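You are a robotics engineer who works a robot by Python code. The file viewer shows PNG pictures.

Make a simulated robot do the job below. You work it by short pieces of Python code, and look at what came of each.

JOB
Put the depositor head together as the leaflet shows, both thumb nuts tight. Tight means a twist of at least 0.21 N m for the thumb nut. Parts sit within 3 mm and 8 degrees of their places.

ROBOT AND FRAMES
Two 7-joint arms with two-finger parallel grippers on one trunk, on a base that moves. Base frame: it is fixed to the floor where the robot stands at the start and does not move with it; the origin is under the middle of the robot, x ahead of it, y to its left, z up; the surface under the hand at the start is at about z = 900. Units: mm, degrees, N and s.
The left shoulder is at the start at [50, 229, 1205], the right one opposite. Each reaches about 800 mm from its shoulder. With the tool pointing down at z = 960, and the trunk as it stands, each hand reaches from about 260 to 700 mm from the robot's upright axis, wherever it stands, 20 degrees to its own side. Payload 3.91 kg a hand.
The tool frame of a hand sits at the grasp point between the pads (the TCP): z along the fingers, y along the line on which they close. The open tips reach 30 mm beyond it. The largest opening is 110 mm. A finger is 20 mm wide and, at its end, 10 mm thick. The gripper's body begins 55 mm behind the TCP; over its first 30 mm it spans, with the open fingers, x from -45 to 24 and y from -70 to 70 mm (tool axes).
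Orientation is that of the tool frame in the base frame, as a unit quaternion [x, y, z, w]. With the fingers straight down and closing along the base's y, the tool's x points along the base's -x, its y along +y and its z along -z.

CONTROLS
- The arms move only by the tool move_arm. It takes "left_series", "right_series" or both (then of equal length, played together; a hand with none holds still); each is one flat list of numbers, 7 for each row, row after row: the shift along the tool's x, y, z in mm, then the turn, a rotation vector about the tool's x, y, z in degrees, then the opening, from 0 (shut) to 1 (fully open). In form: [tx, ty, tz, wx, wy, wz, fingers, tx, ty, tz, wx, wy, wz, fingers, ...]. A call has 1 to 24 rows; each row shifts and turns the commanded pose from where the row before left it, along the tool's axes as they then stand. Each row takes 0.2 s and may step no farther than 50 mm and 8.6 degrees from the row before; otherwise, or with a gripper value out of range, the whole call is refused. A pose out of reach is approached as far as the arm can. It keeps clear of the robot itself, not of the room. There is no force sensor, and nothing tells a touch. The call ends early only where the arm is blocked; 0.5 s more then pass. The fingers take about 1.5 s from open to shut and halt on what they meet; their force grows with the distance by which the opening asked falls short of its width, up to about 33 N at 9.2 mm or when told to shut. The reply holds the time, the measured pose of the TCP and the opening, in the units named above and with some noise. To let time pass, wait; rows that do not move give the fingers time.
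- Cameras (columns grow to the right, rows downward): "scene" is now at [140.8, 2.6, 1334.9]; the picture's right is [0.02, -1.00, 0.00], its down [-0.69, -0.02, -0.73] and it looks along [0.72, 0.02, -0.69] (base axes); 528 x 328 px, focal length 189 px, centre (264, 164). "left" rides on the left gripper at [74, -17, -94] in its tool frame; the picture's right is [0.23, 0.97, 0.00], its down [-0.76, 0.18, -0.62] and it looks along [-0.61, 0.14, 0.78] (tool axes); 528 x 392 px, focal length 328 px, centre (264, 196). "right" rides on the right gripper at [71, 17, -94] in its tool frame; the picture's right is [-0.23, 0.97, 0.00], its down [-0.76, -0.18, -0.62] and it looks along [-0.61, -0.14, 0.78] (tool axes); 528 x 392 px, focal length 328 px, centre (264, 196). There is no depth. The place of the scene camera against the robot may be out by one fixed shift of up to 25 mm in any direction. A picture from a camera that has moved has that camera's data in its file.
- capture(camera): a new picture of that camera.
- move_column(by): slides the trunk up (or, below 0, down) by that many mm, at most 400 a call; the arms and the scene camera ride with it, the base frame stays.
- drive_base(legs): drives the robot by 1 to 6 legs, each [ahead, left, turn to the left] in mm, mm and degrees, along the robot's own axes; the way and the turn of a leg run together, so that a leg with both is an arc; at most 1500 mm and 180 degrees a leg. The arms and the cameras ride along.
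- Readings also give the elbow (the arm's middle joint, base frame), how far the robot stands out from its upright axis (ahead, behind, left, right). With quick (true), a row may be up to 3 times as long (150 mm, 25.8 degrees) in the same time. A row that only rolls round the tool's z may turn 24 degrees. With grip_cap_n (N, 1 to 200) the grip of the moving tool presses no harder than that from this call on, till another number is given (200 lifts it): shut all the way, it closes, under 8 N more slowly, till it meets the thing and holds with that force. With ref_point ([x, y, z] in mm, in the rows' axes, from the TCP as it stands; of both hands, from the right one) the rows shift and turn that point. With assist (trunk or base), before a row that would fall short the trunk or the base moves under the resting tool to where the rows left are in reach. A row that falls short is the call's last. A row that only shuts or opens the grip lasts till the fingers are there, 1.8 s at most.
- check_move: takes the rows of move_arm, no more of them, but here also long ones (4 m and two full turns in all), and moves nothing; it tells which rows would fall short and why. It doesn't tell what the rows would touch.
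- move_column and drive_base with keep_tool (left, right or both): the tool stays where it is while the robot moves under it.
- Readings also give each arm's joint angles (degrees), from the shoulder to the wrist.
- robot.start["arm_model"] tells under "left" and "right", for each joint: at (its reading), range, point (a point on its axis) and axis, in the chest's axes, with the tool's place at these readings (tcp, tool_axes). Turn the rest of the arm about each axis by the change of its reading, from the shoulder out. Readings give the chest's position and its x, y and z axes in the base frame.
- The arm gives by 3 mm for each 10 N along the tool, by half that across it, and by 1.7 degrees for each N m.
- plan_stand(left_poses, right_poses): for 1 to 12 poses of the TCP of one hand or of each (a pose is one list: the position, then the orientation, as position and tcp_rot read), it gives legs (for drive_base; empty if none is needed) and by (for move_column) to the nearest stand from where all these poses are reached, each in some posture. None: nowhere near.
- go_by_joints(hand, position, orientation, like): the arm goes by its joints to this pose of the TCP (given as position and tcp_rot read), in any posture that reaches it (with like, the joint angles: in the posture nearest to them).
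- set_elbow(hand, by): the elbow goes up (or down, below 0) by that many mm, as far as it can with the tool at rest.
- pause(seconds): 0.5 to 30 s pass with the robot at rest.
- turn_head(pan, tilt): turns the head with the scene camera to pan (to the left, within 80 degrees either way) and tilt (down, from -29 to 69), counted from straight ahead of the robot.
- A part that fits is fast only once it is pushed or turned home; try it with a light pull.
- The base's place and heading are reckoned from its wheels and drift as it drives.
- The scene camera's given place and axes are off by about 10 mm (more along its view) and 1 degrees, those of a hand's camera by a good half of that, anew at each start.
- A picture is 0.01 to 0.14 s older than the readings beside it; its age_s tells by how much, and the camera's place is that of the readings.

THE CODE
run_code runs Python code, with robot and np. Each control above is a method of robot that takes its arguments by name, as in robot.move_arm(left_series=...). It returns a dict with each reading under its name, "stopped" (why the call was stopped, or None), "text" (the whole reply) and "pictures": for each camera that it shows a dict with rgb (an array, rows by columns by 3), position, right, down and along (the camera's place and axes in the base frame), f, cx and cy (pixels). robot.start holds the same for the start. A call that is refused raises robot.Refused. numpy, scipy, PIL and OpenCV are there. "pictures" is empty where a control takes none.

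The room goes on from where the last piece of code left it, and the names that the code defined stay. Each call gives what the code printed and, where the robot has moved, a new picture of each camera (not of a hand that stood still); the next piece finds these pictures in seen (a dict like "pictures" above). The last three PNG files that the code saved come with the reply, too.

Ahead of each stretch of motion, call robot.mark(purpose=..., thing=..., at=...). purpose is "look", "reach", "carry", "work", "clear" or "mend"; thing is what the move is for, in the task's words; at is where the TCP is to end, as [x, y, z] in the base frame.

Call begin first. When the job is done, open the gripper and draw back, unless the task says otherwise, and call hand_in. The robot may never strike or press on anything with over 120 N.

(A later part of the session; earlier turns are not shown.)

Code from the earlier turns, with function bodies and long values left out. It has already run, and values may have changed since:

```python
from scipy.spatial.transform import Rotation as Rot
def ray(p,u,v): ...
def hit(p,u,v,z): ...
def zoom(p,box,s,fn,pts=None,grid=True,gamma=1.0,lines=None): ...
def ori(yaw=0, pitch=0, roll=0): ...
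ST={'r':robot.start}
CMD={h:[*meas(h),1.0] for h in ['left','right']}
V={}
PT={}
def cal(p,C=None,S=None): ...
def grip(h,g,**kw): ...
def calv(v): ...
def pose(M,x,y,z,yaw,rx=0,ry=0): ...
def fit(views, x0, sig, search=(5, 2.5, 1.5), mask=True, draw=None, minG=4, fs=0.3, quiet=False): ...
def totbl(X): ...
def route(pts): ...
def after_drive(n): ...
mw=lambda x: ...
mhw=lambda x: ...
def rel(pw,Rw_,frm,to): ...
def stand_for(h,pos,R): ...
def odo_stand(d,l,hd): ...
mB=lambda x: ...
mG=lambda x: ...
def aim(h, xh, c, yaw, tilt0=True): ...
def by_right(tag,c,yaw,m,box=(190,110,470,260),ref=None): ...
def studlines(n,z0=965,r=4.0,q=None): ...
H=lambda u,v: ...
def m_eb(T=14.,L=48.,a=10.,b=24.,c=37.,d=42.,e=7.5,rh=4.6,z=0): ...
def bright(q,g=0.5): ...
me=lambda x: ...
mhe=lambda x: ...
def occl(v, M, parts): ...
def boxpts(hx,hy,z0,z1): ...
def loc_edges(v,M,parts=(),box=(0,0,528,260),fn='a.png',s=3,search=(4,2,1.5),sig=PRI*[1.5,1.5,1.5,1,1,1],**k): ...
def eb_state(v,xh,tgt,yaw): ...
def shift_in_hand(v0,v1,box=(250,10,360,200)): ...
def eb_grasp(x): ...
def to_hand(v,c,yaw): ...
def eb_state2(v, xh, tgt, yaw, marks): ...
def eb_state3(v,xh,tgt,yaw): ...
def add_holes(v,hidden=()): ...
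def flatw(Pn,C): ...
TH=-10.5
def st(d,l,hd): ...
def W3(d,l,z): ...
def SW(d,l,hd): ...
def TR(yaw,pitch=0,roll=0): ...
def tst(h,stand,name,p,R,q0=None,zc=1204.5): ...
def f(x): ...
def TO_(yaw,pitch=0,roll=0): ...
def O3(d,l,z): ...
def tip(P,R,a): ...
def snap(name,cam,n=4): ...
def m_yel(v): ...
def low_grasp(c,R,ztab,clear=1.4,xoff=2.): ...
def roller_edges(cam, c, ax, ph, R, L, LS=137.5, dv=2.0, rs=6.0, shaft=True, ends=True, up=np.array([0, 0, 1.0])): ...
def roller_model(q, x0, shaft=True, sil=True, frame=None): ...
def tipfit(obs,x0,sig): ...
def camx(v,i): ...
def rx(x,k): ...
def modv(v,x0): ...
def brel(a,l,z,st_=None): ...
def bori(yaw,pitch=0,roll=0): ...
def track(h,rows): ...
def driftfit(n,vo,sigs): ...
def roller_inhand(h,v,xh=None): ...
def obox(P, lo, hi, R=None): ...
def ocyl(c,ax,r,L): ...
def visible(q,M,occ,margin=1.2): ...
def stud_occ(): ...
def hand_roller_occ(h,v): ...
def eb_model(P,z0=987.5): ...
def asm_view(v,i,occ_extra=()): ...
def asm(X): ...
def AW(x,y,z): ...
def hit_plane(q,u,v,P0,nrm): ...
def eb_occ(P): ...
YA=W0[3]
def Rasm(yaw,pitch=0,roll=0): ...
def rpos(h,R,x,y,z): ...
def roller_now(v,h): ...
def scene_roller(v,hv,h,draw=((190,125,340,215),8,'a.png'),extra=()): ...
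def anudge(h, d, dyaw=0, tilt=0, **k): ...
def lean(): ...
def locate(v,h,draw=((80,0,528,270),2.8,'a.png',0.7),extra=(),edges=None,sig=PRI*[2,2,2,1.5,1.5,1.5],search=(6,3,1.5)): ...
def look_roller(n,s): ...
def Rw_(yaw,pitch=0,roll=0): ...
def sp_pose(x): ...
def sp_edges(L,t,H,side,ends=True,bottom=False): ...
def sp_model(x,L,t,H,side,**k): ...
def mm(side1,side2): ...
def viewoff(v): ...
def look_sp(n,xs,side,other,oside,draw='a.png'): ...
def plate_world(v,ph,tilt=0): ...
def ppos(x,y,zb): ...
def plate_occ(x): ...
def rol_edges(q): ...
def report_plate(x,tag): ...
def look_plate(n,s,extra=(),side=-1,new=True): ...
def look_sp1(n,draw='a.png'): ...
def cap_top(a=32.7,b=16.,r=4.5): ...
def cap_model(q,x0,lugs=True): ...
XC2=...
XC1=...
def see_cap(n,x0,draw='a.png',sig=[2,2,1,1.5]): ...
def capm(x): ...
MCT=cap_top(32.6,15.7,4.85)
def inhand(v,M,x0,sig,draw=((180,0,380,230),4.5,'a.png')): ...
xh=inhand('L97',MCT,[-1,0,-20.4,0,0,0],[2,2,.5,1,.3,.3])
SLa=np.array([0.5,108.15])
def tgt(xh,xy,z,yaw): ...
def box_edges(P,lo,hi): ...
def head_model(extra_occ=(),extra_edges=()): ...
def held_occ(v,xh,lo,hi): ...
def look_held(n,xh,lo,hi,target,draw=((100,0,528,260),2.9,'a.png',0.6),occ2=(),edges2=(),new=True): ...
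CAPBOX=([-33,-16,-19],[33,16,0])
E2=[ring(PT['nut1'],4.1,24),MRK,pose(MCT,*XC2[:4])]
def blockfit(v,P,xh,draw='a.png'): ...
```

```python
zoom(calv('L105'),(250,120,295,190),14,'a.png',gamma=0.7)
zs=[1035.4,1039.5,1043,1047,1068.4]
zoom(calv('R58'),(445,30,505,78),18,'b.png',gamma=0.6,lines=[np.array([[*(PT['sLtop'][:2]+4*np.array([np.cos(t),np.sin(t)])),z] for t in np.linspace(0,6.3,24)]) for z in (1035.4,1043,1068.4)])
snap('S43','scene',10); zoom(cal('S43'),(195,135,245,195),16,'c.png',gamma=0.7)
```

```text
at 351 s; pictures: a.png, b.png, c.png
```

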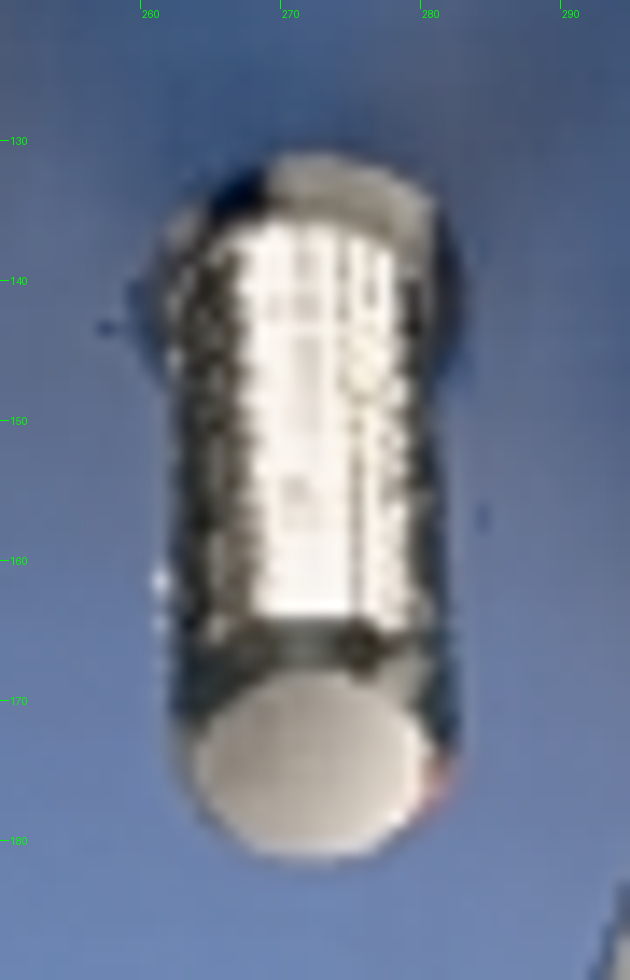

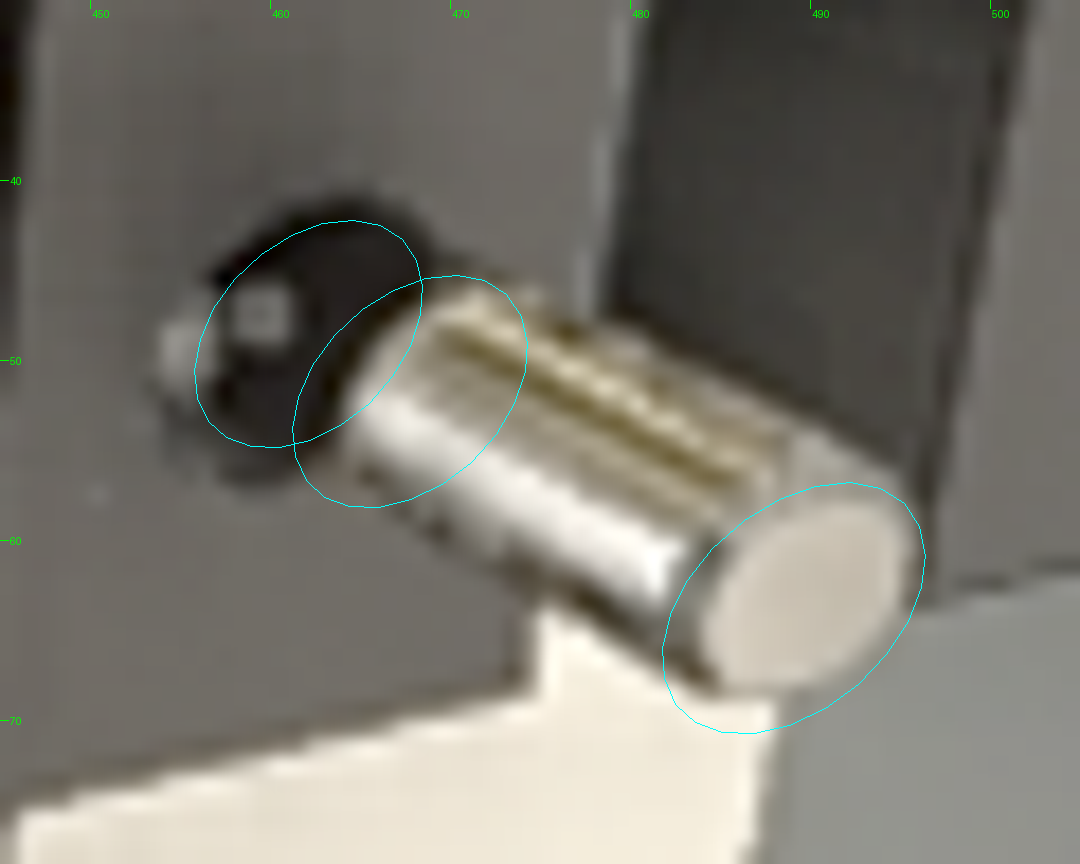

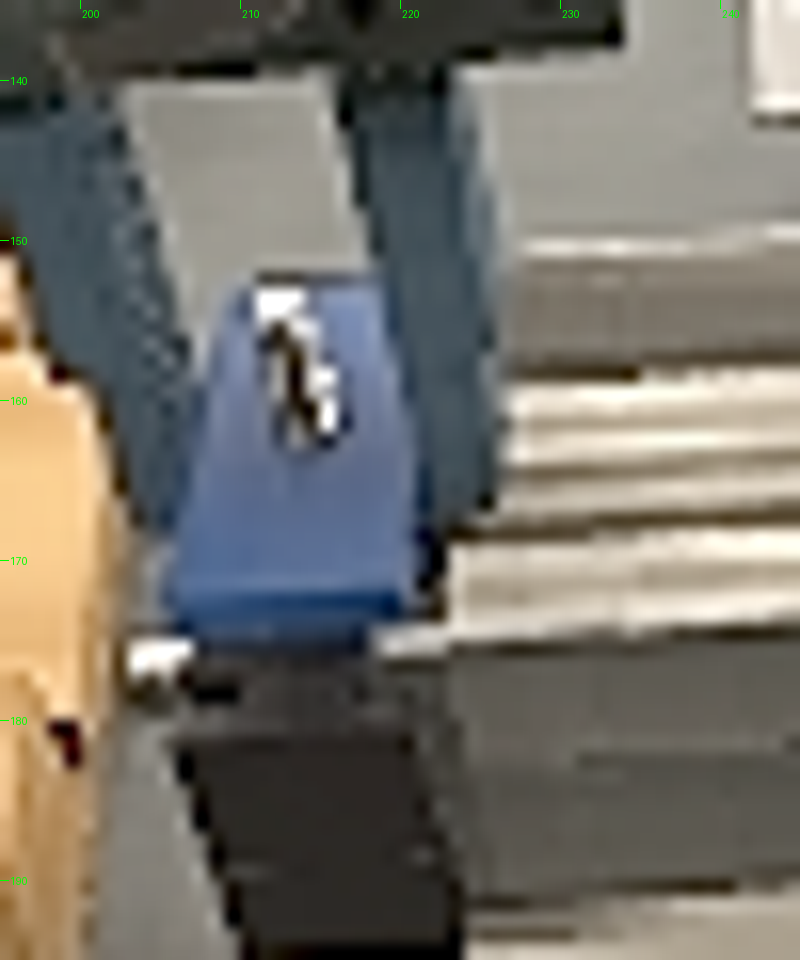

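```python
anudge('left',[0.9,0.3,5.2],n=4)
a,e=look_held('L106',xh,*CAPBOX,SLa,edges2=E2,draw=((200,0,360,210),5,'a.png',0.6)); print(shift_in_hand('L99','L106',(245,60,315,125)))
```

```text
fit [ 1.33 -0.9  -0.37  0.01 -0.1   0.08] +- [0.14 0.23 0.13 0.07 0.03 0.05] [(93, 0.2)]
held asm [   0.2  108.2 1046.7] off [-0.3  0.1] yaw -0.24 tilt [ 0.3 -0.1] ([-0.3, 0.0], 1204.9)
((-0.08414039441854015, -0.09500477905205429), 0.9514554880651427)
at 352 s; pictures: scene, a.png
```

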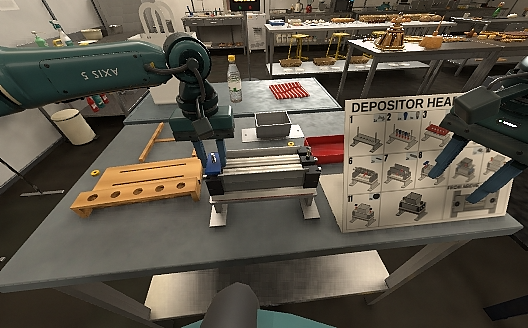

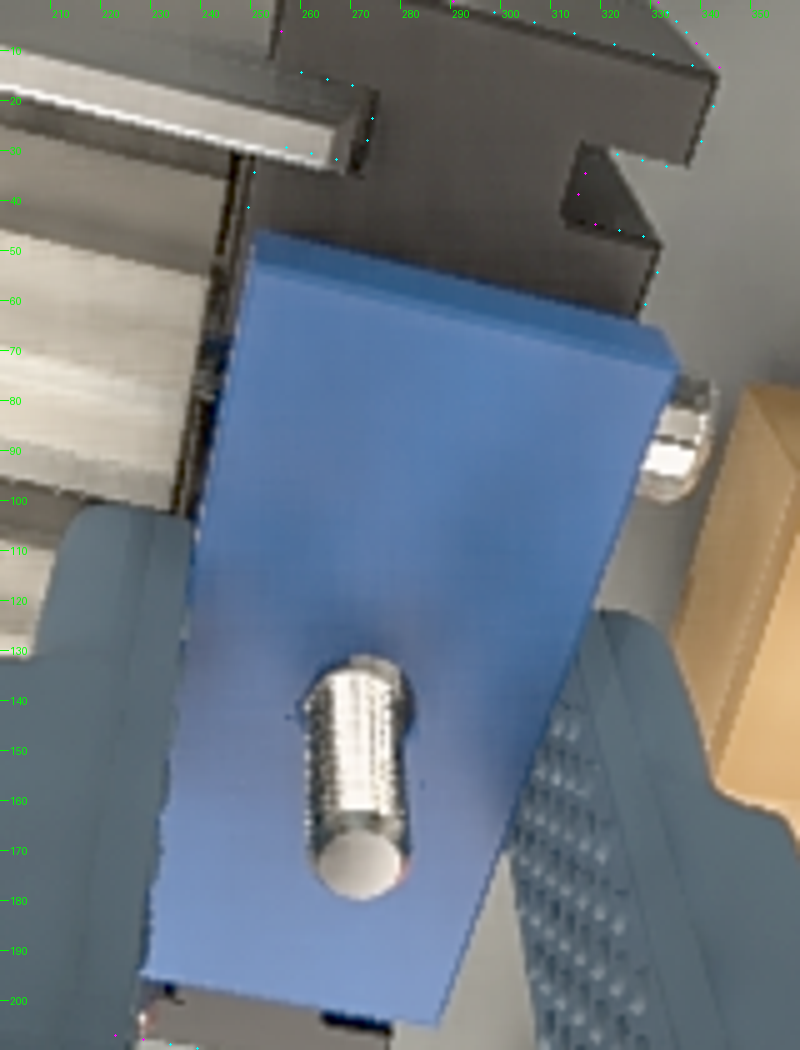

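```python
anudge('left',[0,0,-3.5],n=3)
a,e=look_held('L107',xh,*CAPBOX,SLa,edges2=E2,draw=((200,0,360,210),5,'a.png',0.6)); print(shift_in_hand('L99','L107',(245,60,315,125)))
```

```text
fit [ 1.1  -0.66 -0.17  0.04 -0.04  0.03] +- [0.13 0.23 0.13 0.07 0.03 0.05] [(83, 0.12)]
held asm [   0.5  108.2 1046.5] off [0.  0.1] yaw -0.16 tilt [ 0.2 -0.1] ([-1.1, 0.4], 1205.9)
((-0.15676010028207799, -0.2951601336885403), 0.9133337679100625)
at 353 s; pictures: scene, a.png
```

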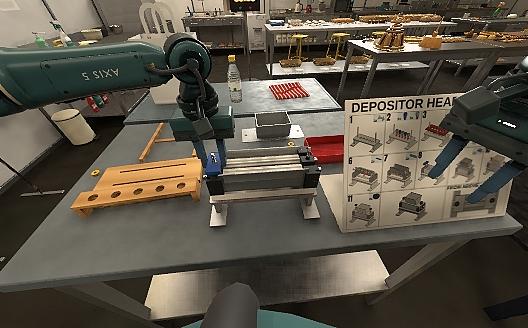

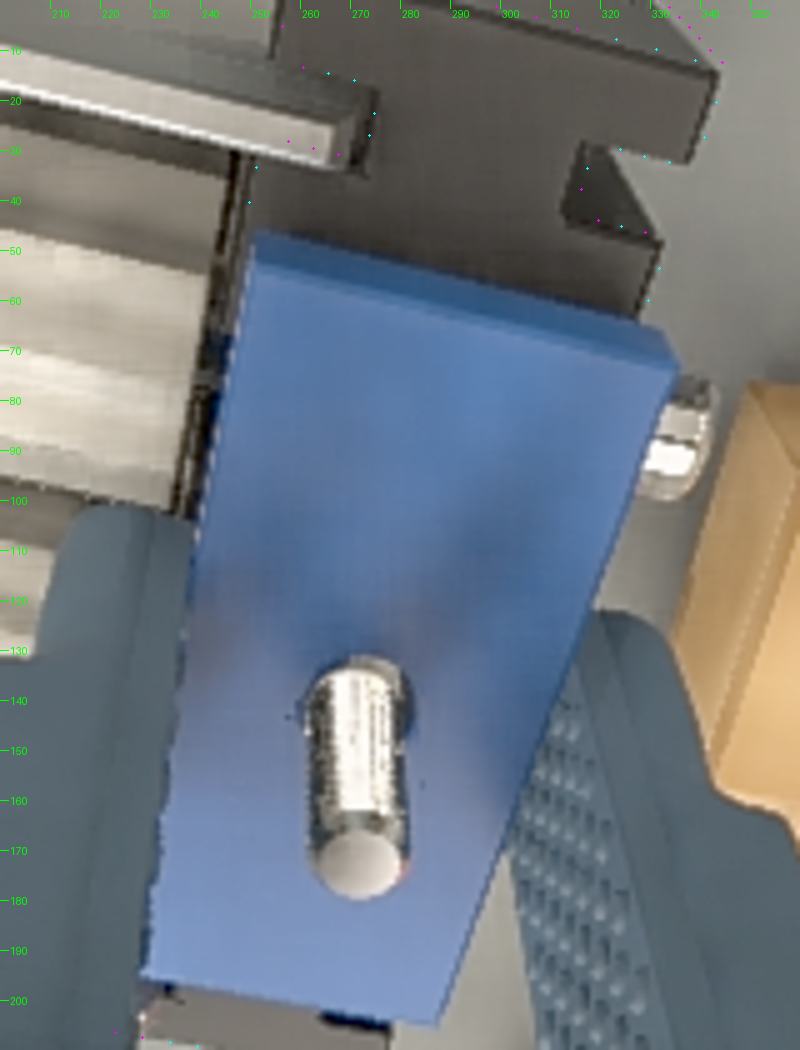

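```python
anudge('left',[0,0,4.6],n=3)
robot.mark(purpose='clear',thing='blue cap',at=[float(v) for v in CMD['left'][0]+[0,0,50]])
grip('left',0.37)
a,e=look_held('L108',xh,*CAPBOX,SLa,edges2=E2,draw=((200,0,360,210),5,'b.png',0.6))
def cap_seat(v,xy,draw='a.png'):
    q=calv(v); x=fit([(q,lambda x:pose(MCT,*x))],np.r_[AW(*xy,1043),YA,0,0],[.4,.4,3,1,.7,.7],search=(7,4,2,1.5),draw={0:((180,0,380,230),4.5,draw)}); print('cap asm',asm(x[:3]).round(2),'yaw',round(x[3]-YA,2),x[4:].round(2)); return x
CAPL=cap_seat('L108',(0.4,108.1))
```

```text
gap 40.6 t 353.8
fit [-0.9  -0.27  0.56  0.04  0.04  0.04] +- [0.09 0.22 0.12 0.07 0.03 0.04] [(108, 0.12)]
held asm [   2.1  108.  1045.2] off [ 1.6 -0.1] yaw -0.15 tilt [0.3 0.1] ([0.1, -0.1], 1204.3)
fit [ 531.82  103.43 1045.68  -10.97    0.51    0.67] +- [0.11 0.04 0.24 0.11 0.44 0.24] [(78, 0.16)]
cap asm [  -0.3  107.4 1045.7] yaw 0.23 [0.5 0.7]
at 354 s; pictures: scene, left, b.png, a.png
```

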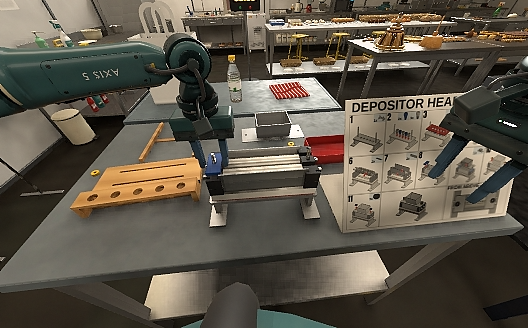

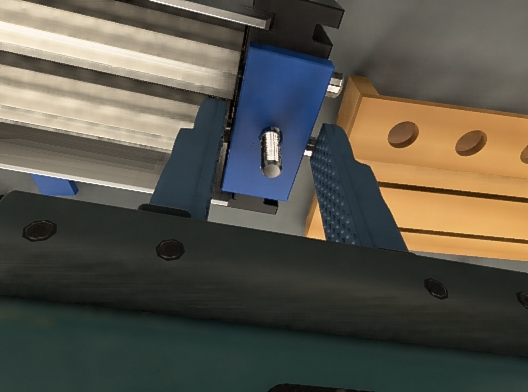

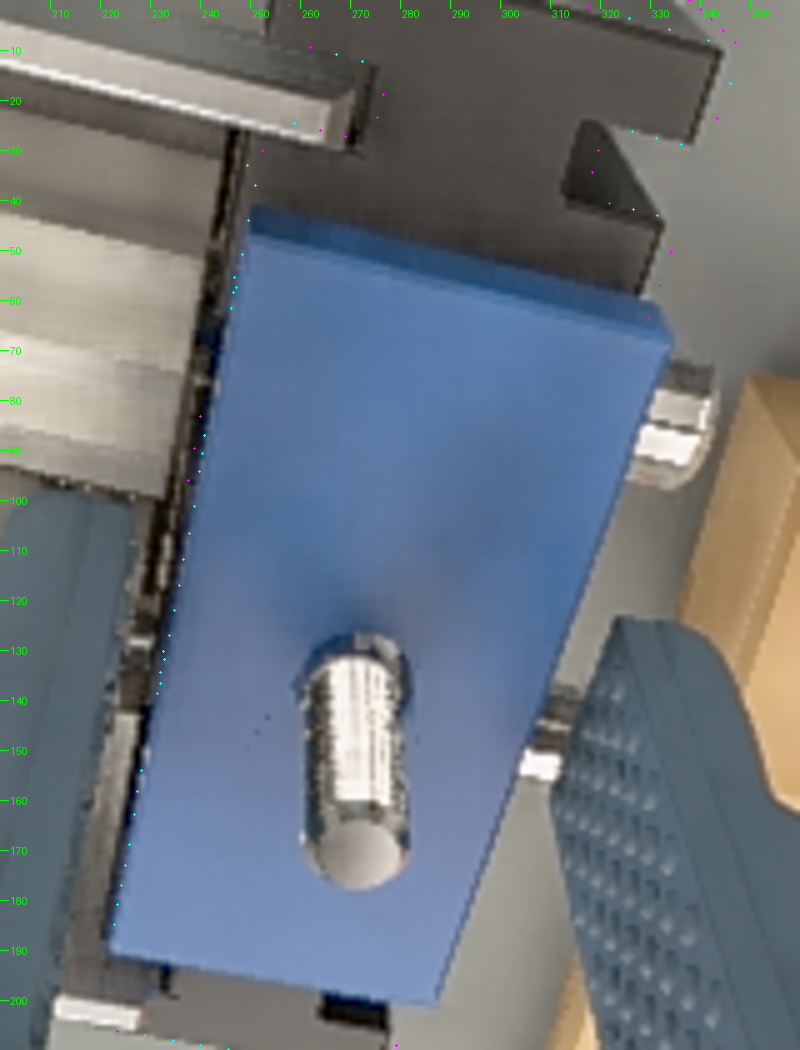

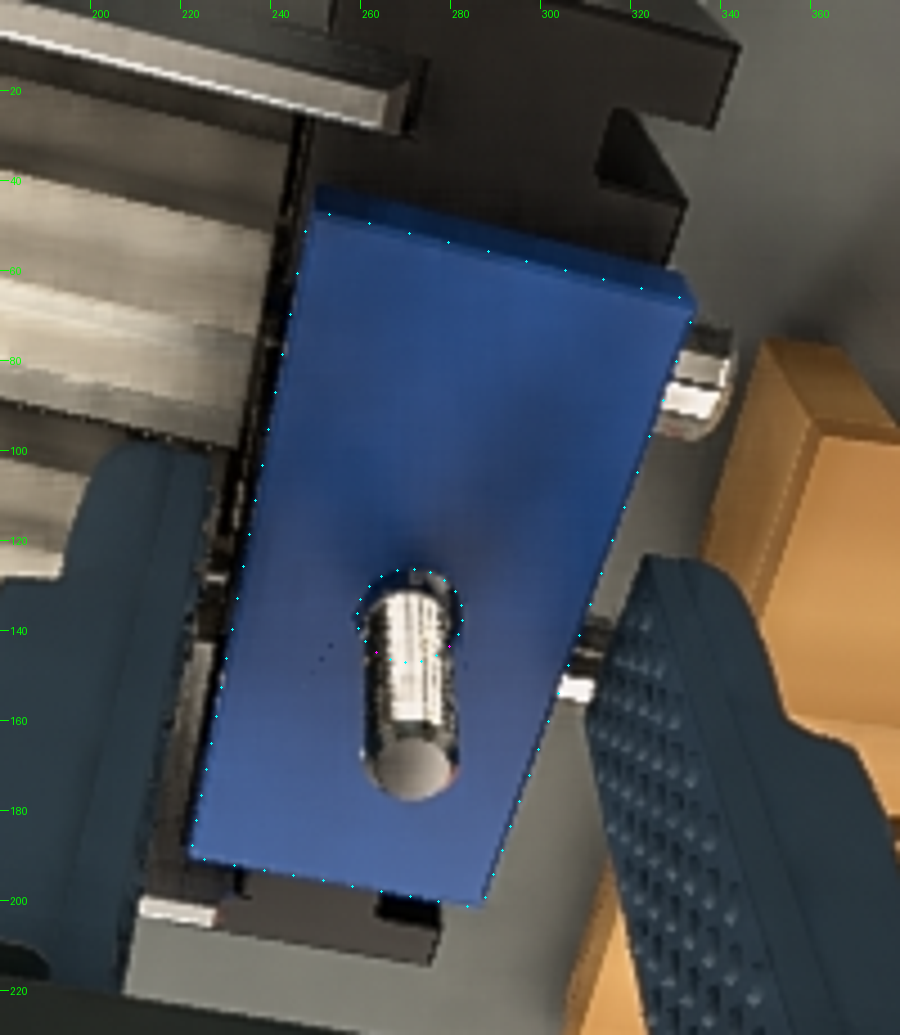

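```python
def ray_plane_local(q,P,u,v,axis,val):
    Z=Rot.from_euler('z',-P[3],degrees=True); o=Z.apply(q['position']-P[:3]); d=Z.apply(ray(q,u,v)); return o+d*(val-o[axis])/d[axis]
q=calv('L86'); print('L86 side bottom',[ray_plane_local(q,XC1,u,v,1,-16).round(1) for u,v in[(389,213),(389.7,206.2),(471.2,218.3),(466.7,211.5)]])
Z=Rot.from_euler('z',-XC1[3],degrees=True)
print('lug corners on table',[Z.apply(hit(q,u,v,900.5)-XC1[:3]).round(1) for u,v in[(393,201),(407,201.6),(434.5,203.6),(448,204.8)]])
q=calv('R63'); print('R63 side bottom',[ray_plane_local(q,XC2,u,v,1,16).round(1) for u,v in[(392.7,139.2),(389,135),(485.3,100.7),(479.5,96.5)]])
Z=Rot.from_euler('z',-XC2[3],degrees=True)
print('lug corners on table',[Z.apply(hit(q,u,v,900.5)-XC2[:3]).round(1) for u,v in[(398,126.3),(412.5,120.4),(443.5,107.3),(459.3,100.6)]])
zoom(cal('R46'),(320,185,415,255),12,'a.png',gamma=0.7)
snap('S44','scene',12); zoom(cal('S44'),(195,135,245,195),16,'b.png',gamma=0.6)
```

```text
L86 side bottom [array([ 33. , -16. ,   0.2]), array([ 29.9, -16. ,  -7.9]), array([-32.5, -16. ,  -0.1]), array([-32.8, -16. ,  -7.9])]
lug corners on table [array([ 23. , -13.1, -18.4]), array([ 11.4, -13.5, -18.4]), array([-11.8, -13.4, -18.4]), array([-23.5, -13.1, -18.4])]
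R63 side bottom [array([-32.7,  16. ,  -0.8]), array([-33.3,  16. ,  -8.1]), array([33.1, 16. , -0.5]), array([33.1, 16. , -8.3])]
lug corners on table [array([-23.5,  13.7, -18. ]), array([-12. ,  13.5, -18. ]), array([ 11.6,  13.3, -18. ]), array([ 23.2,  13.3, -18. ])]
at 354 s; pictures: a.png, b.png
```

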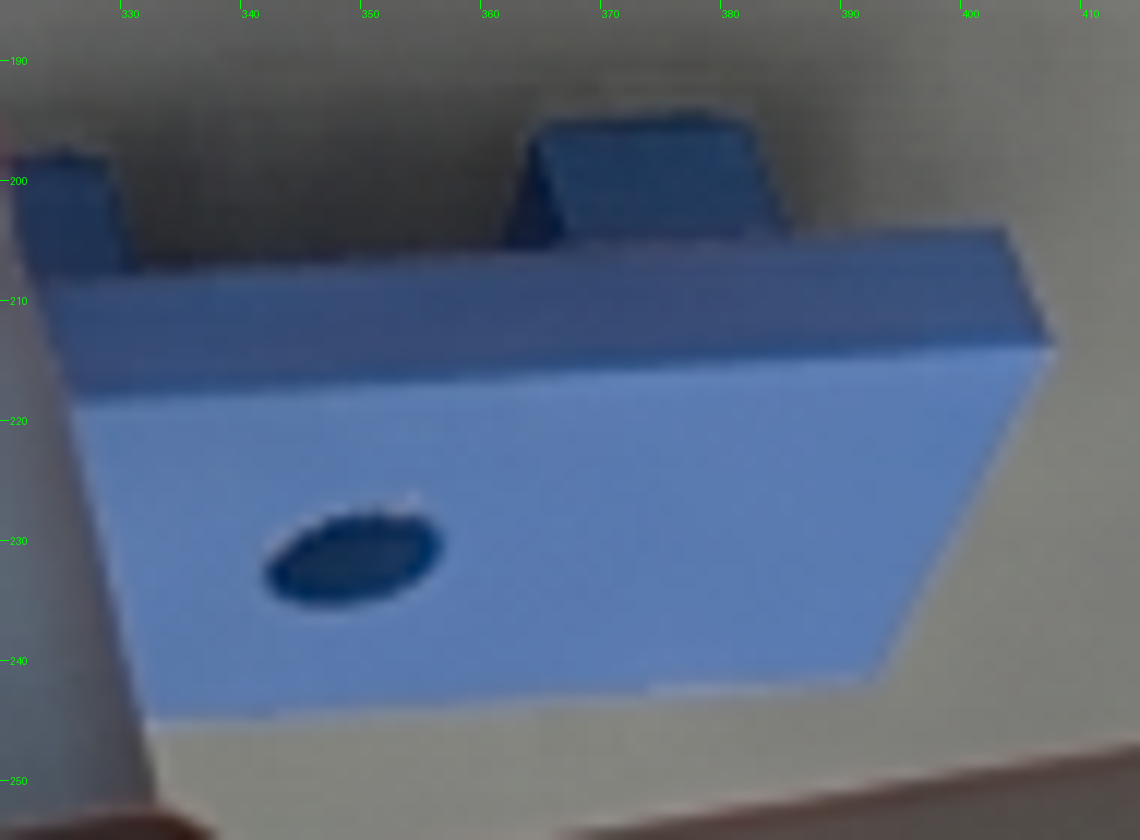

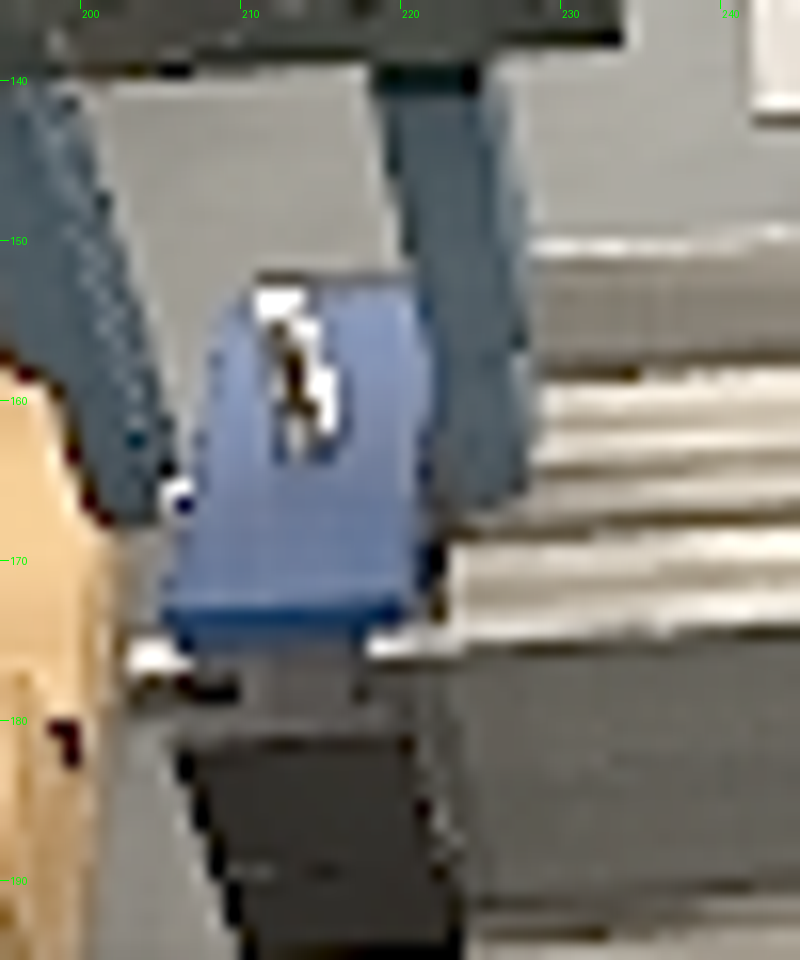

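```python
qL=ST['r']['left_joint angles']
for stand in [(-300,20,-58),(-300,20,-50),(-300,20,-30)]:
    print(stand)
    tst('left',stand,'cap2',W3(295.6,-34,941),TR(13.4))
    tst('left',stand,'cap2 hi',W3(200,-60,1130),TR(5))
    tst('left',stand,'cap2 hover',W3(152,-73.5,1110),TR(-0.7))
    tst('left',stand,'cap2 place',W3(152,-73.5,1065),TR(-0.7))
    tst('left',stand,'hopper',W3(479,-37,981),TR(90))
    tst('left',stand,'hopper hi',W3(479,-37,1060),TR(90))
    tst('left',stand,'hop place hi',W3(153,34,1175),TR(89))
    tst('left',stand,'relay',W3(365,-87,950),TR(0))
    tst('left',stand,'yel1',W3(310,568,932),TR(30))
print(totbl(AW(0.1,-107.5,0)),totbl(PT['leafTL']),totbl(PT['leafBL']))
```

```text
(-300, 20, -58)
left  cap2       e=   0.0 [41, 89, -54, 105, -94, 78, -93] elbow [196.0, 242.0] 1195
left  cap2 hi    e=   0.0 [106, 85, -83, 120, -77, 109, -80] elbow [205.0, 223.0] 1220
left  cap2 hover e=   0.0 [107, 82, -87, 128, -76, 104, -75] elbow [210.0, 211.0] 1223
left  cap2 place e=   0.0 [92, 84, -81, 130, -83, 98, -76] elbow [207.0, 219.0] 1210
left  hopper     e=   0.0 [91, 67, -100, 47, -83, 83, -53] elbow [230.0, 128.0] 1203
left  hopper hi  e=   0.0 [100, 67, -97, 46, -89, 94, -53] elbow [229.0, 129.0] 1227
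left  hop place hi e=   0.0 [56, 112, -27, 131, -59, 105, -3] elbow [125.0, 321.0] 1279
left  relay      e=   0.0 [82, 75, -92, 82, -91, 80, -115] elbow [222.0, 173.0] 1191
left  yel1       e=  29.8 [98, 128, -106, 43, -90, 76, -172] elbow [44.0, 383.0] 1175
(-300, 20, -50)
left  cap2       e=   0.0 [81, 75, -93, 99, -94, 79, -93] elbow [196.0, 244.0] 1189
left  cap2 hi    e=   0.0 [117, 72, -99, 114, -76, 102, -82] elbow [196.0, 233.0] 1254
left  cap2 hover e=   0.0 [114, 69, -98, 122, -75, 98, -78] elbow [200.0, 220.0] 1255
left  cap2 place e=   0.0 [105, 71, -96, 124, -82, 94, -77] elbow [202.0, 222.0] 1233
left  hopper     e=   0.0 [87, 50, -92, 33, -88, 86, -57] elbow [217.0, 110.0] 1192
left  hopper hi  e=   0.0 [98, 50, -97, 33, -86, 93, -57] elbow [216.0, 108.0] 1231
left  hop place hi e=   0.0 [135, 86, -101, 127, -65, 115, 5] elbow [164.0, 303.0] 1231
left  relay      e=   0.0 [83, 61, -92, 74, -91, 82, -116] elbow [215.0, 170.0] 1184
left  yel1       e=  17.0 [102, 118, -108, 43, -90, 78, -172] elbow [42.0, 407.0] 1172
(-300, 20, -30)
left  cap2       e=   0.0 [86, 41, -97, 78, -91, 80, -99] elbow [165.0, 232.0] 1185
left  cap2 hi    e=   0.0 [116, 39, -104, 95, -70, 91, -92] elbow [147.0, 236.0] 1309
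left  cap2 hover e=   0.0 [114, 38, -103, 104, -71, 88, -87] elbow [150.0, 227.0] 1305
left  cap2 place e=   0.0 [107, 39, -102, 106, -77, 85, -86] elbow [158.0, 226.0] 1276
left  hopper     e=  37.8 [86, 13, -84, 8, -96, 80, -66] elbow [149.0, 85.0] 1187
left  hopper hi  e=  38.2 [93, 13, -79, 8, -102, 87, -66] elbow [148.0, 86.0] 1226
left  hop place hi e=   0.0 [126, 56, -102, 113, -65, 99, -5] elbow [116.0, 328.0] 1312
left  relay      e=   0.0 [85, 22, -95, 42, -88, 82, -129] elbow [161.0, 130.0] 1179
left  yel1       e=   0.0 [46, 85, -62, 36, -79, 78, -172] elbow [44.0, 441.0] 1181
[151.5 -74.1] [ 182.4 -142.5] [  28.2 -141.7]
at 354 s; pictures: none, as the robot has not moved
```

```python
import inspect
from PIL import Image
p=snap('tmpS','scene'); 
Image.fromarray(V['tmpS']['rgb']).resize((1584,984),Image.LANCZOS).save('s.png')
p=snap('tmpL','left'); 
Image.fromarray(V['tmpL']['rgb']).resize((1056,784),Image.LANCZOS).save('l.png')
print(ST['r']['text'])
print(list(V.keys())[-60:])
```

```text
time: 353.8
left_position: [527.8, 147.5, 1066.3]
left_tcp_rot: [0.13, 0.991, 0.001, -0.001]
left_finger_gap: 40.6
left_joint angles: [100.5, 26.3, -94.6, 94.2, -80.5, 89.5, -113.1]
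left_elbow: [467.8, 439.5, 1253.6]
right_position: [271.1, -194.7, 1129.1]
right_tcp_rot: [0.674, 0.739, -0.001, 0.0]
right_finger_gap: 44.0
right_joint angles: [120.5, 81.3, -96.5, 131.2, -70.6, 104.7, -57.7]
right_elbow: [29.1, -356.4, 1237.3]
left joints allow a turn about the tool's z of: [60.0, -290.0]
trunk travel left (down, up): [-423.0, 80.0]
robot x, y, heading: [60.3, 187.1, -14.6]
stands out: [511.0, 295.0, 409.0, 595.0]
chest position: [57.3, 186.6, 1204.3]
chest axes: [[0.9683, -0.25, -0.0001], [0.25, 0.9683, 0.0001], [0.0001, -0.0001, 1.0]]
head pan, tilt: [-4.9, 42.1]
['L71', 'S25', 'L72', 'S26', 'L73', 'S27', 'L74', 'S28', 'L75', 'L76', 'S29', 'L77', 'L78', 'L79', 'S30', 'L80', 'S31', 'L81', 'S32', 'L82', 'S33', 'L83', 'S34', 'L84', 'S35', 'L85', 'S36', 'L86', 'L87', 'L88', 'L89', 'S37', 'L90', 'S38', 'L91', 'S39', 'L92', 'S40', 'L93', 'S41', 'L94', 'S42', 'L95', 'L96', 'L97', 'L98', 'L99', 'L100', 'L101', 'L102', 'L103', 'L104', 'L105', 'S43', 'L106', 'L107', 'L108', 'S44', 'tmpS', 'tmpL']
at 354 s; pictures: s.png, l.png
```

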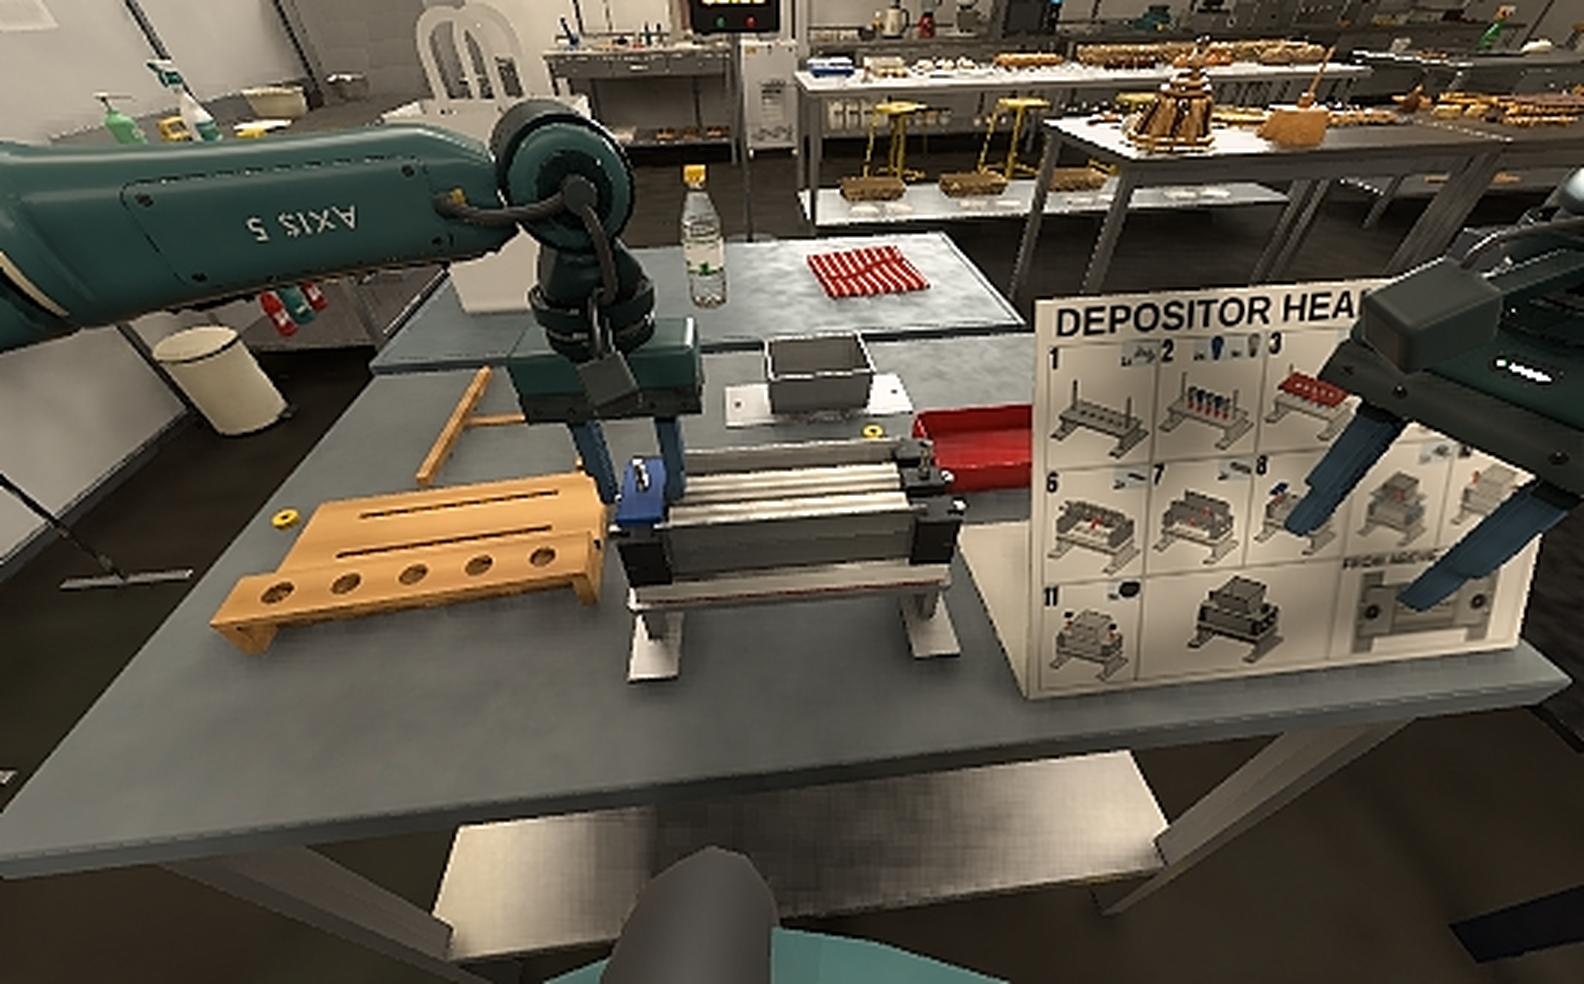

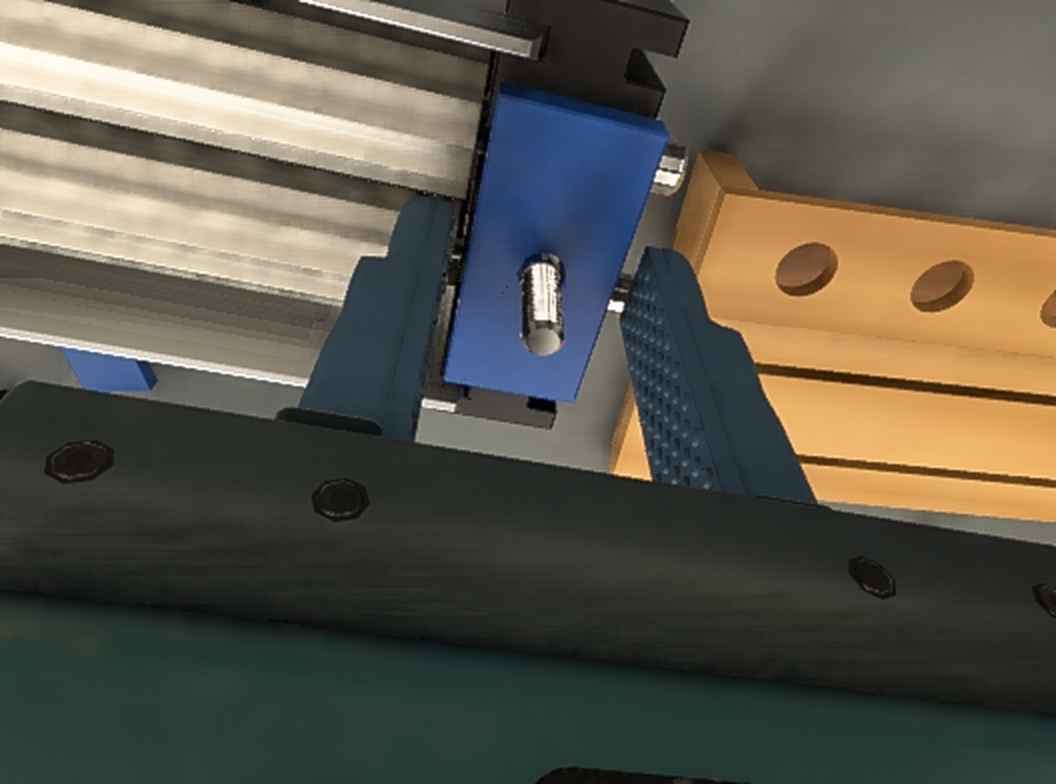

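```python
for k,v in V.items():
    if v.get('cam')=='scene':
        q=cal(v); a=q['along']; print(k,np.round(totbl(q['position'])).tolist(),'dir',round(np.degrees(np.arctan2(a[1],a[0]))-TH),'tilt',round(np.degrees(-np.arcsin(a[2]))), end=' | ')
print()
qL=np.array(ST['r']['left_joint angles'])
for stand in [(-300,20,-45),(-300,20,-52),(-300,20,-58),(-300,60,-52),(-300,68,-40)]:
    print(stand)
    tst('left',stand,'cap2',[639.4,-94.6,941],ori(2.86))
    tst('left',stand,'cap2 hi',[639.4,-94.6,1110],ori(2.86))
    tst('left',stand,'cap2 pl',AW(0,-107.5,1066),ori(YA))
    tst('left',stand,'hop',W3(479,-37,981),TR(90))
    tst('left',stand,'hop hi',W3(479,-37,1170),TR(90))
    tst('left',stand,'hop pl',AW(0,0,1160),ori(YA+90))
```

```text
S0 [-222.0, -26.0] dir 12 tilt 44 | S1 [-232.0, -114.0] dir -31 tilt 40 | S2 [-236.0, 15.0] dir 33 tilt 42 | S3 [-174.0, 75.0] dir 18 tilt 48 | S4 [-175.0, 75.0] dir 18 tilt 48 | S5 [-174.0, 75.0] dir 18 tilt 48 | S6 [180.0, 819.0] dir -61 tilt 48 | S7 [181.0, 819.0] dir -61 tilt 48 | S8 [-213.0, 33.0] dir 17 tilt 48 | S9 [-213.0, 33.0] dir 17 tilt 48 | S10 [1267.0, 966.0] dir -57 tilt 22 | S11 [1081.0, -729.0] dir 159 tilt 40 | S12 [809.0, -648.0] dir 142 tilt 42 | S13 [809.0, -648.0] dir 142 tilt 42 | S14 [810.0, -648.0] dir 142 tilt 42 | S15 [809.0, -648.0] dir 142 tilt 42 | S16 [812.0, -644.0] dir 148 tilt 48 | S17 [811.0, -644.0] dir 148 tilt 48 | S18 [1486.0, 628.0] dir 179 tilt 28 | S19 [-288.0, 250.0] dir -6 tilt 42 | S20 [-175.0, 62.0] dir -5 tilt 42 | S21 [-174.0, 61.0] dir -5 tilt 42 | S22 [-174.0, 61.0] dir -5 tilt 42 | S23 [-174.0, 61.0] dir -5 tilt 42 | S24 [-174.0, 61.0] dir -5 tilt 42 | S25 [-174.0, 61.0] dir -5 tilt 42 | S26 [-174.0, 61.0] dir -5 tilt 42 | S27 [-174.0, 61.0] dir -5 tilt 42 | S28 [-174.0, 61.0] dir -5 tilt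 42 | S29 [-175.0, 61.0] dir -5 tilt 42 | S30 [-175.0, 61.0] dir -5 tilt 42 | S31 [-175.0, 61.0] dir -5 tilt 42 | S32 [-175.0, 61.0] dir -5 tilt 42 | S33 [-175.0, 61.0] dir -5 tilt 42 | S34 [-175.0, 61.0] dir -5 tilt 42 | S35 [-175.0, 61.0] dir -5 tilt 42 | S36 [-175.0, 61.0] dir -5 tilt 42 | S37 [-175.0, 61.0] dir -5 tilt 42 | S38 [-175.0, 61.0] dir -5 tilt 42 | S39 [-175.0, 61.0] dir -5 tilt 42 | S40 [-175.0, 61.0] dir -5 tilt 42 | S41 [-175.0, 61.0] dir -5 tilt 42 | S42 [-175.0, 61.0] dir -5 tilt 42 | S43 [-176.0, 61.0] dir -5 tilt 42 | S44 [-175.0, 61.0] dir -5 tilt 42 | tmpS [-175.0, 61.0] dir -5 tilt 42 | 
(-300, 20, -45)
left  cap2       e=   0.0 [80, 67, -90, 94, -95, 81, -93] elbow [191.0, 243.0] 1180
left  cap2 hi    e=   0.0 [112, 65, -102, 93, -80, 98, -94] elbow [188.0, 243.0] 1256
left  cap2 pl    e=   0.0 [107, 62, -100, 120, -81, 91, -79] elbow [195.0, 223.0] 1248
left  hop        e=   0.0 [86, 33, -88, 12, -91, 87, -66] elbow [196.0, 65.0] 1187
left  hop hi     e=  13.3 [105, 30, -79, 8, -107, 103, -69] elbow [184.0, 56.0] 1282
left  hop pl     e=   0.0 [120, 80, -91, 125, -68, 110, 4] elbow [156.0, 314.0] 1241
(-300, 20, -52)
left  cap2       e=   0.0 [70, 78, -81, 100, -96, 81, -93] elbow [195.0, 245.0] 1180
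left  cap2 hi    e=   0.0 [109, 78, -95, 99, -84, 103, -93] elbow [197.0, 241.0] 1231
left  cap2 pl    e=   0.0 [104, 74, -94, 126, -82, 95, -77] elbow [205.0, 220.0] 1228
left  hop        e=   0.0 [87, 55, -92, 38, -88, 86, -55] elbow [222.0, 117.0] 1192
left  hop hi     e=   0.0 [110, 43, -99, 16, -91, 105, -66] elbow [206.0, 63.0] 1282
left  hop pl     e=   0.0 [29, 112, -7, 130, -60, 95, -5] elbow [114.0, 329.0] 1315
(-300, 20, -58)
left  cap2       e=   0.0 [44, 89, -57, 105, -94, 78, -93] elbow [196.0, 242.0] 1195
left  cap2 hi    e=   0.0 [91, 88, -74, 103, -86, 107, -92] elbow [199.0, 236.0] 1211
left  cap2 pl    e=   0.0 [93, 84, -82, 130, -82, 98, -76] elbow [208.0, 218.0] 1210
left  hop        e=   0.0 [91, 67, -100, 47, -83, 83, -53] elbow [230.0, 128.0] 1203
left  hop hi     e=   0.0 [116, 59, -105, 34, -89, 106, -58] elbow [222.0, 97.0] 1279
left  hop pl     e=   0.0 [52, 117, -28, 133, -60, 98, -6] elbow [110.0, 327.0] 1299
(-300, 60, -52)
left  cap2       e=   0.0 [82, 72, -94, 96, -94, 79, -90] elbow [209.0, 248.0] 1188
left  cap2 hi    e=   0.0 [112, 71, -100, 95, -82, 100, -90] elbow [207.0, 248.0] 1246
left  cap2 pl    e=   0.0 [106, 66, -99, 120, -81, 92, -75] elbow [214.0, 220.0] 1242
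left  hop        e=   0.0 [86, 46, -91, 27, -88, 86, -57] elbow [217.0, 110.0] 1190
left  hop hi     e=   7.3 [106, 35, -70, 8, -117, 105, -67] elbow [195.0, 62.0] 1283
left  hop pl     e=   0.0 [117, 83, -86, 127, -68, 112, 10] elbow [184.0, 308.0] 1232
(-300, 68, -40)
left  cap2       e=   0.0 [85, 50, -96, 83, -92, 80, -93] elbow [194.0, 244.0] 1183
left  cap2 hi    e=   0.0 [111, 48, -104, 82, -77, 93, -94] elbow [185.0, 245.0] 1278
left  cap2 pl    e=   0.0 [107, 45, -102, 107, -78, 87, -80] elbow [189.0, 224.0] 1270
left  hop        e=  23.9 [86, 21, -82, 8, -97, 83, -63] elbow [172.0, 92.0] 1188
left  hop hi     e=  36.9 [104, 20, -82, 8, -102, 97, -64] elbow [164.0, 95.0] 1279
left  hop pl     e=   0.0 [124, 63, -101, 117, -68, 100, 4] elbow [160.0, 328.0] 1290
at 354 s; pictures: none, as the robot has not moved
```

```python
pts=[W3(-676,-374,z) for z in (0,400,800,1237)]+[W3(-363,-410,z) for z in (0,1130)]+[W3(-300,20,0)]
zoom(cal('S11'),(0,0,528,328),2.5,'a.png',pts=pts,grid=False)
zoom(cal('S18'),(0,0,528,328),2.5,'b.png',pts=pts,grid=False)
```

```text
at 354 s; pictures: a.png, b.png
```

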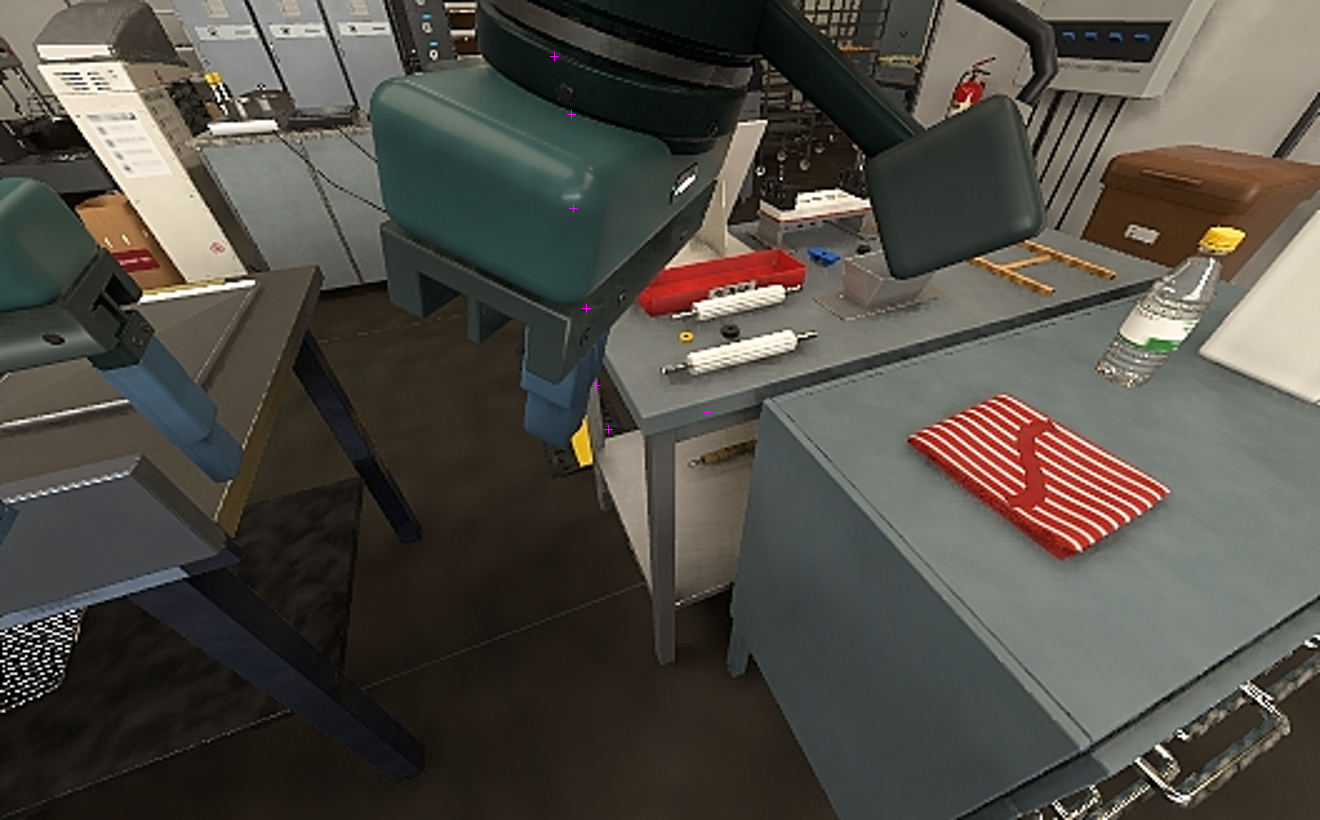

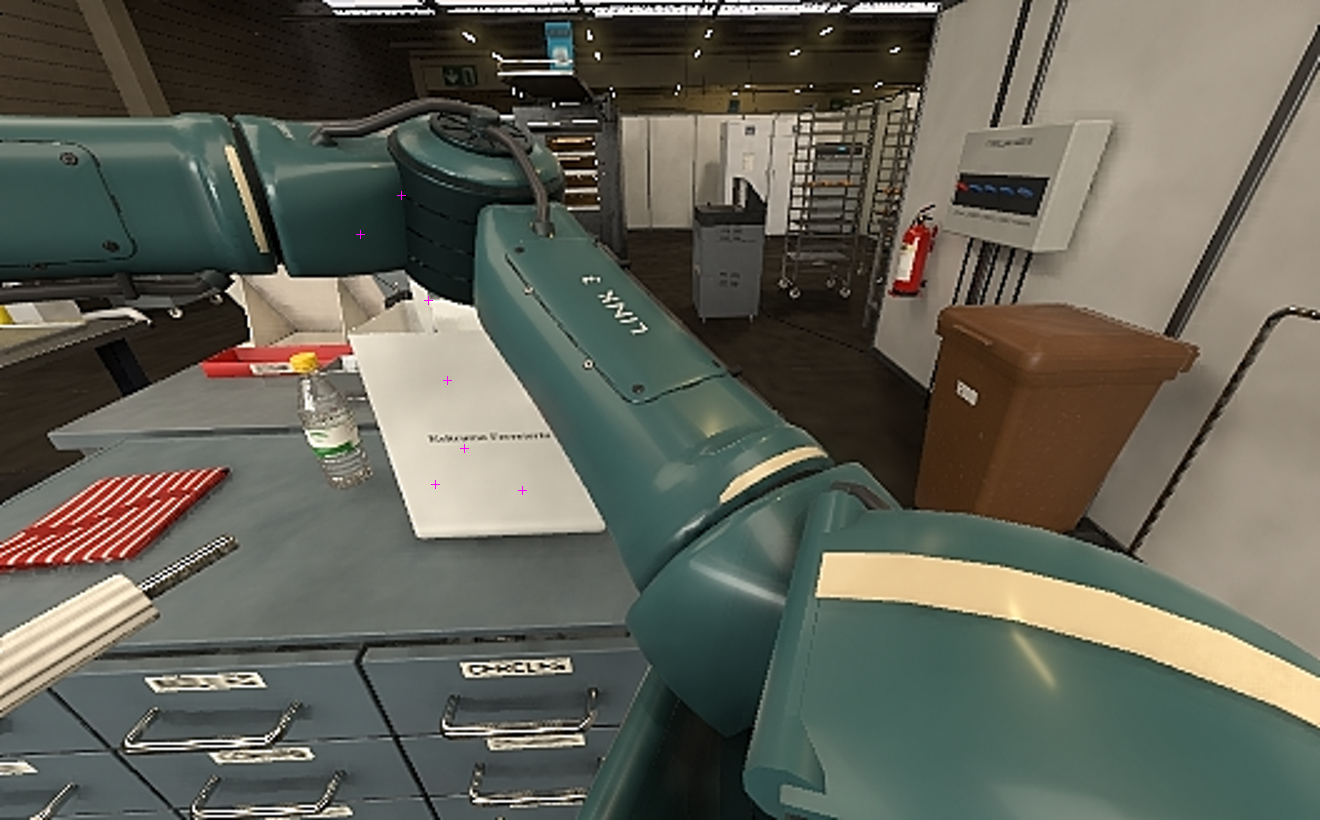

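```python
zoom(cal('S1'),(0,0,528,328),2.5,'a.png',pts=pts,grid=False,gamma=0.7)
zoom(cal('S16'),(0,0,528,328),2.5,'b.png',pts=pts,grid=False,gamma=0.7)
zoom(cal('S6'),(0,0,528,328),2.5,'c.png',pts=pts,grid=False,gamma=0.7)
```

```text
at 354 s; pictures: a.png, b.png, c.png
```

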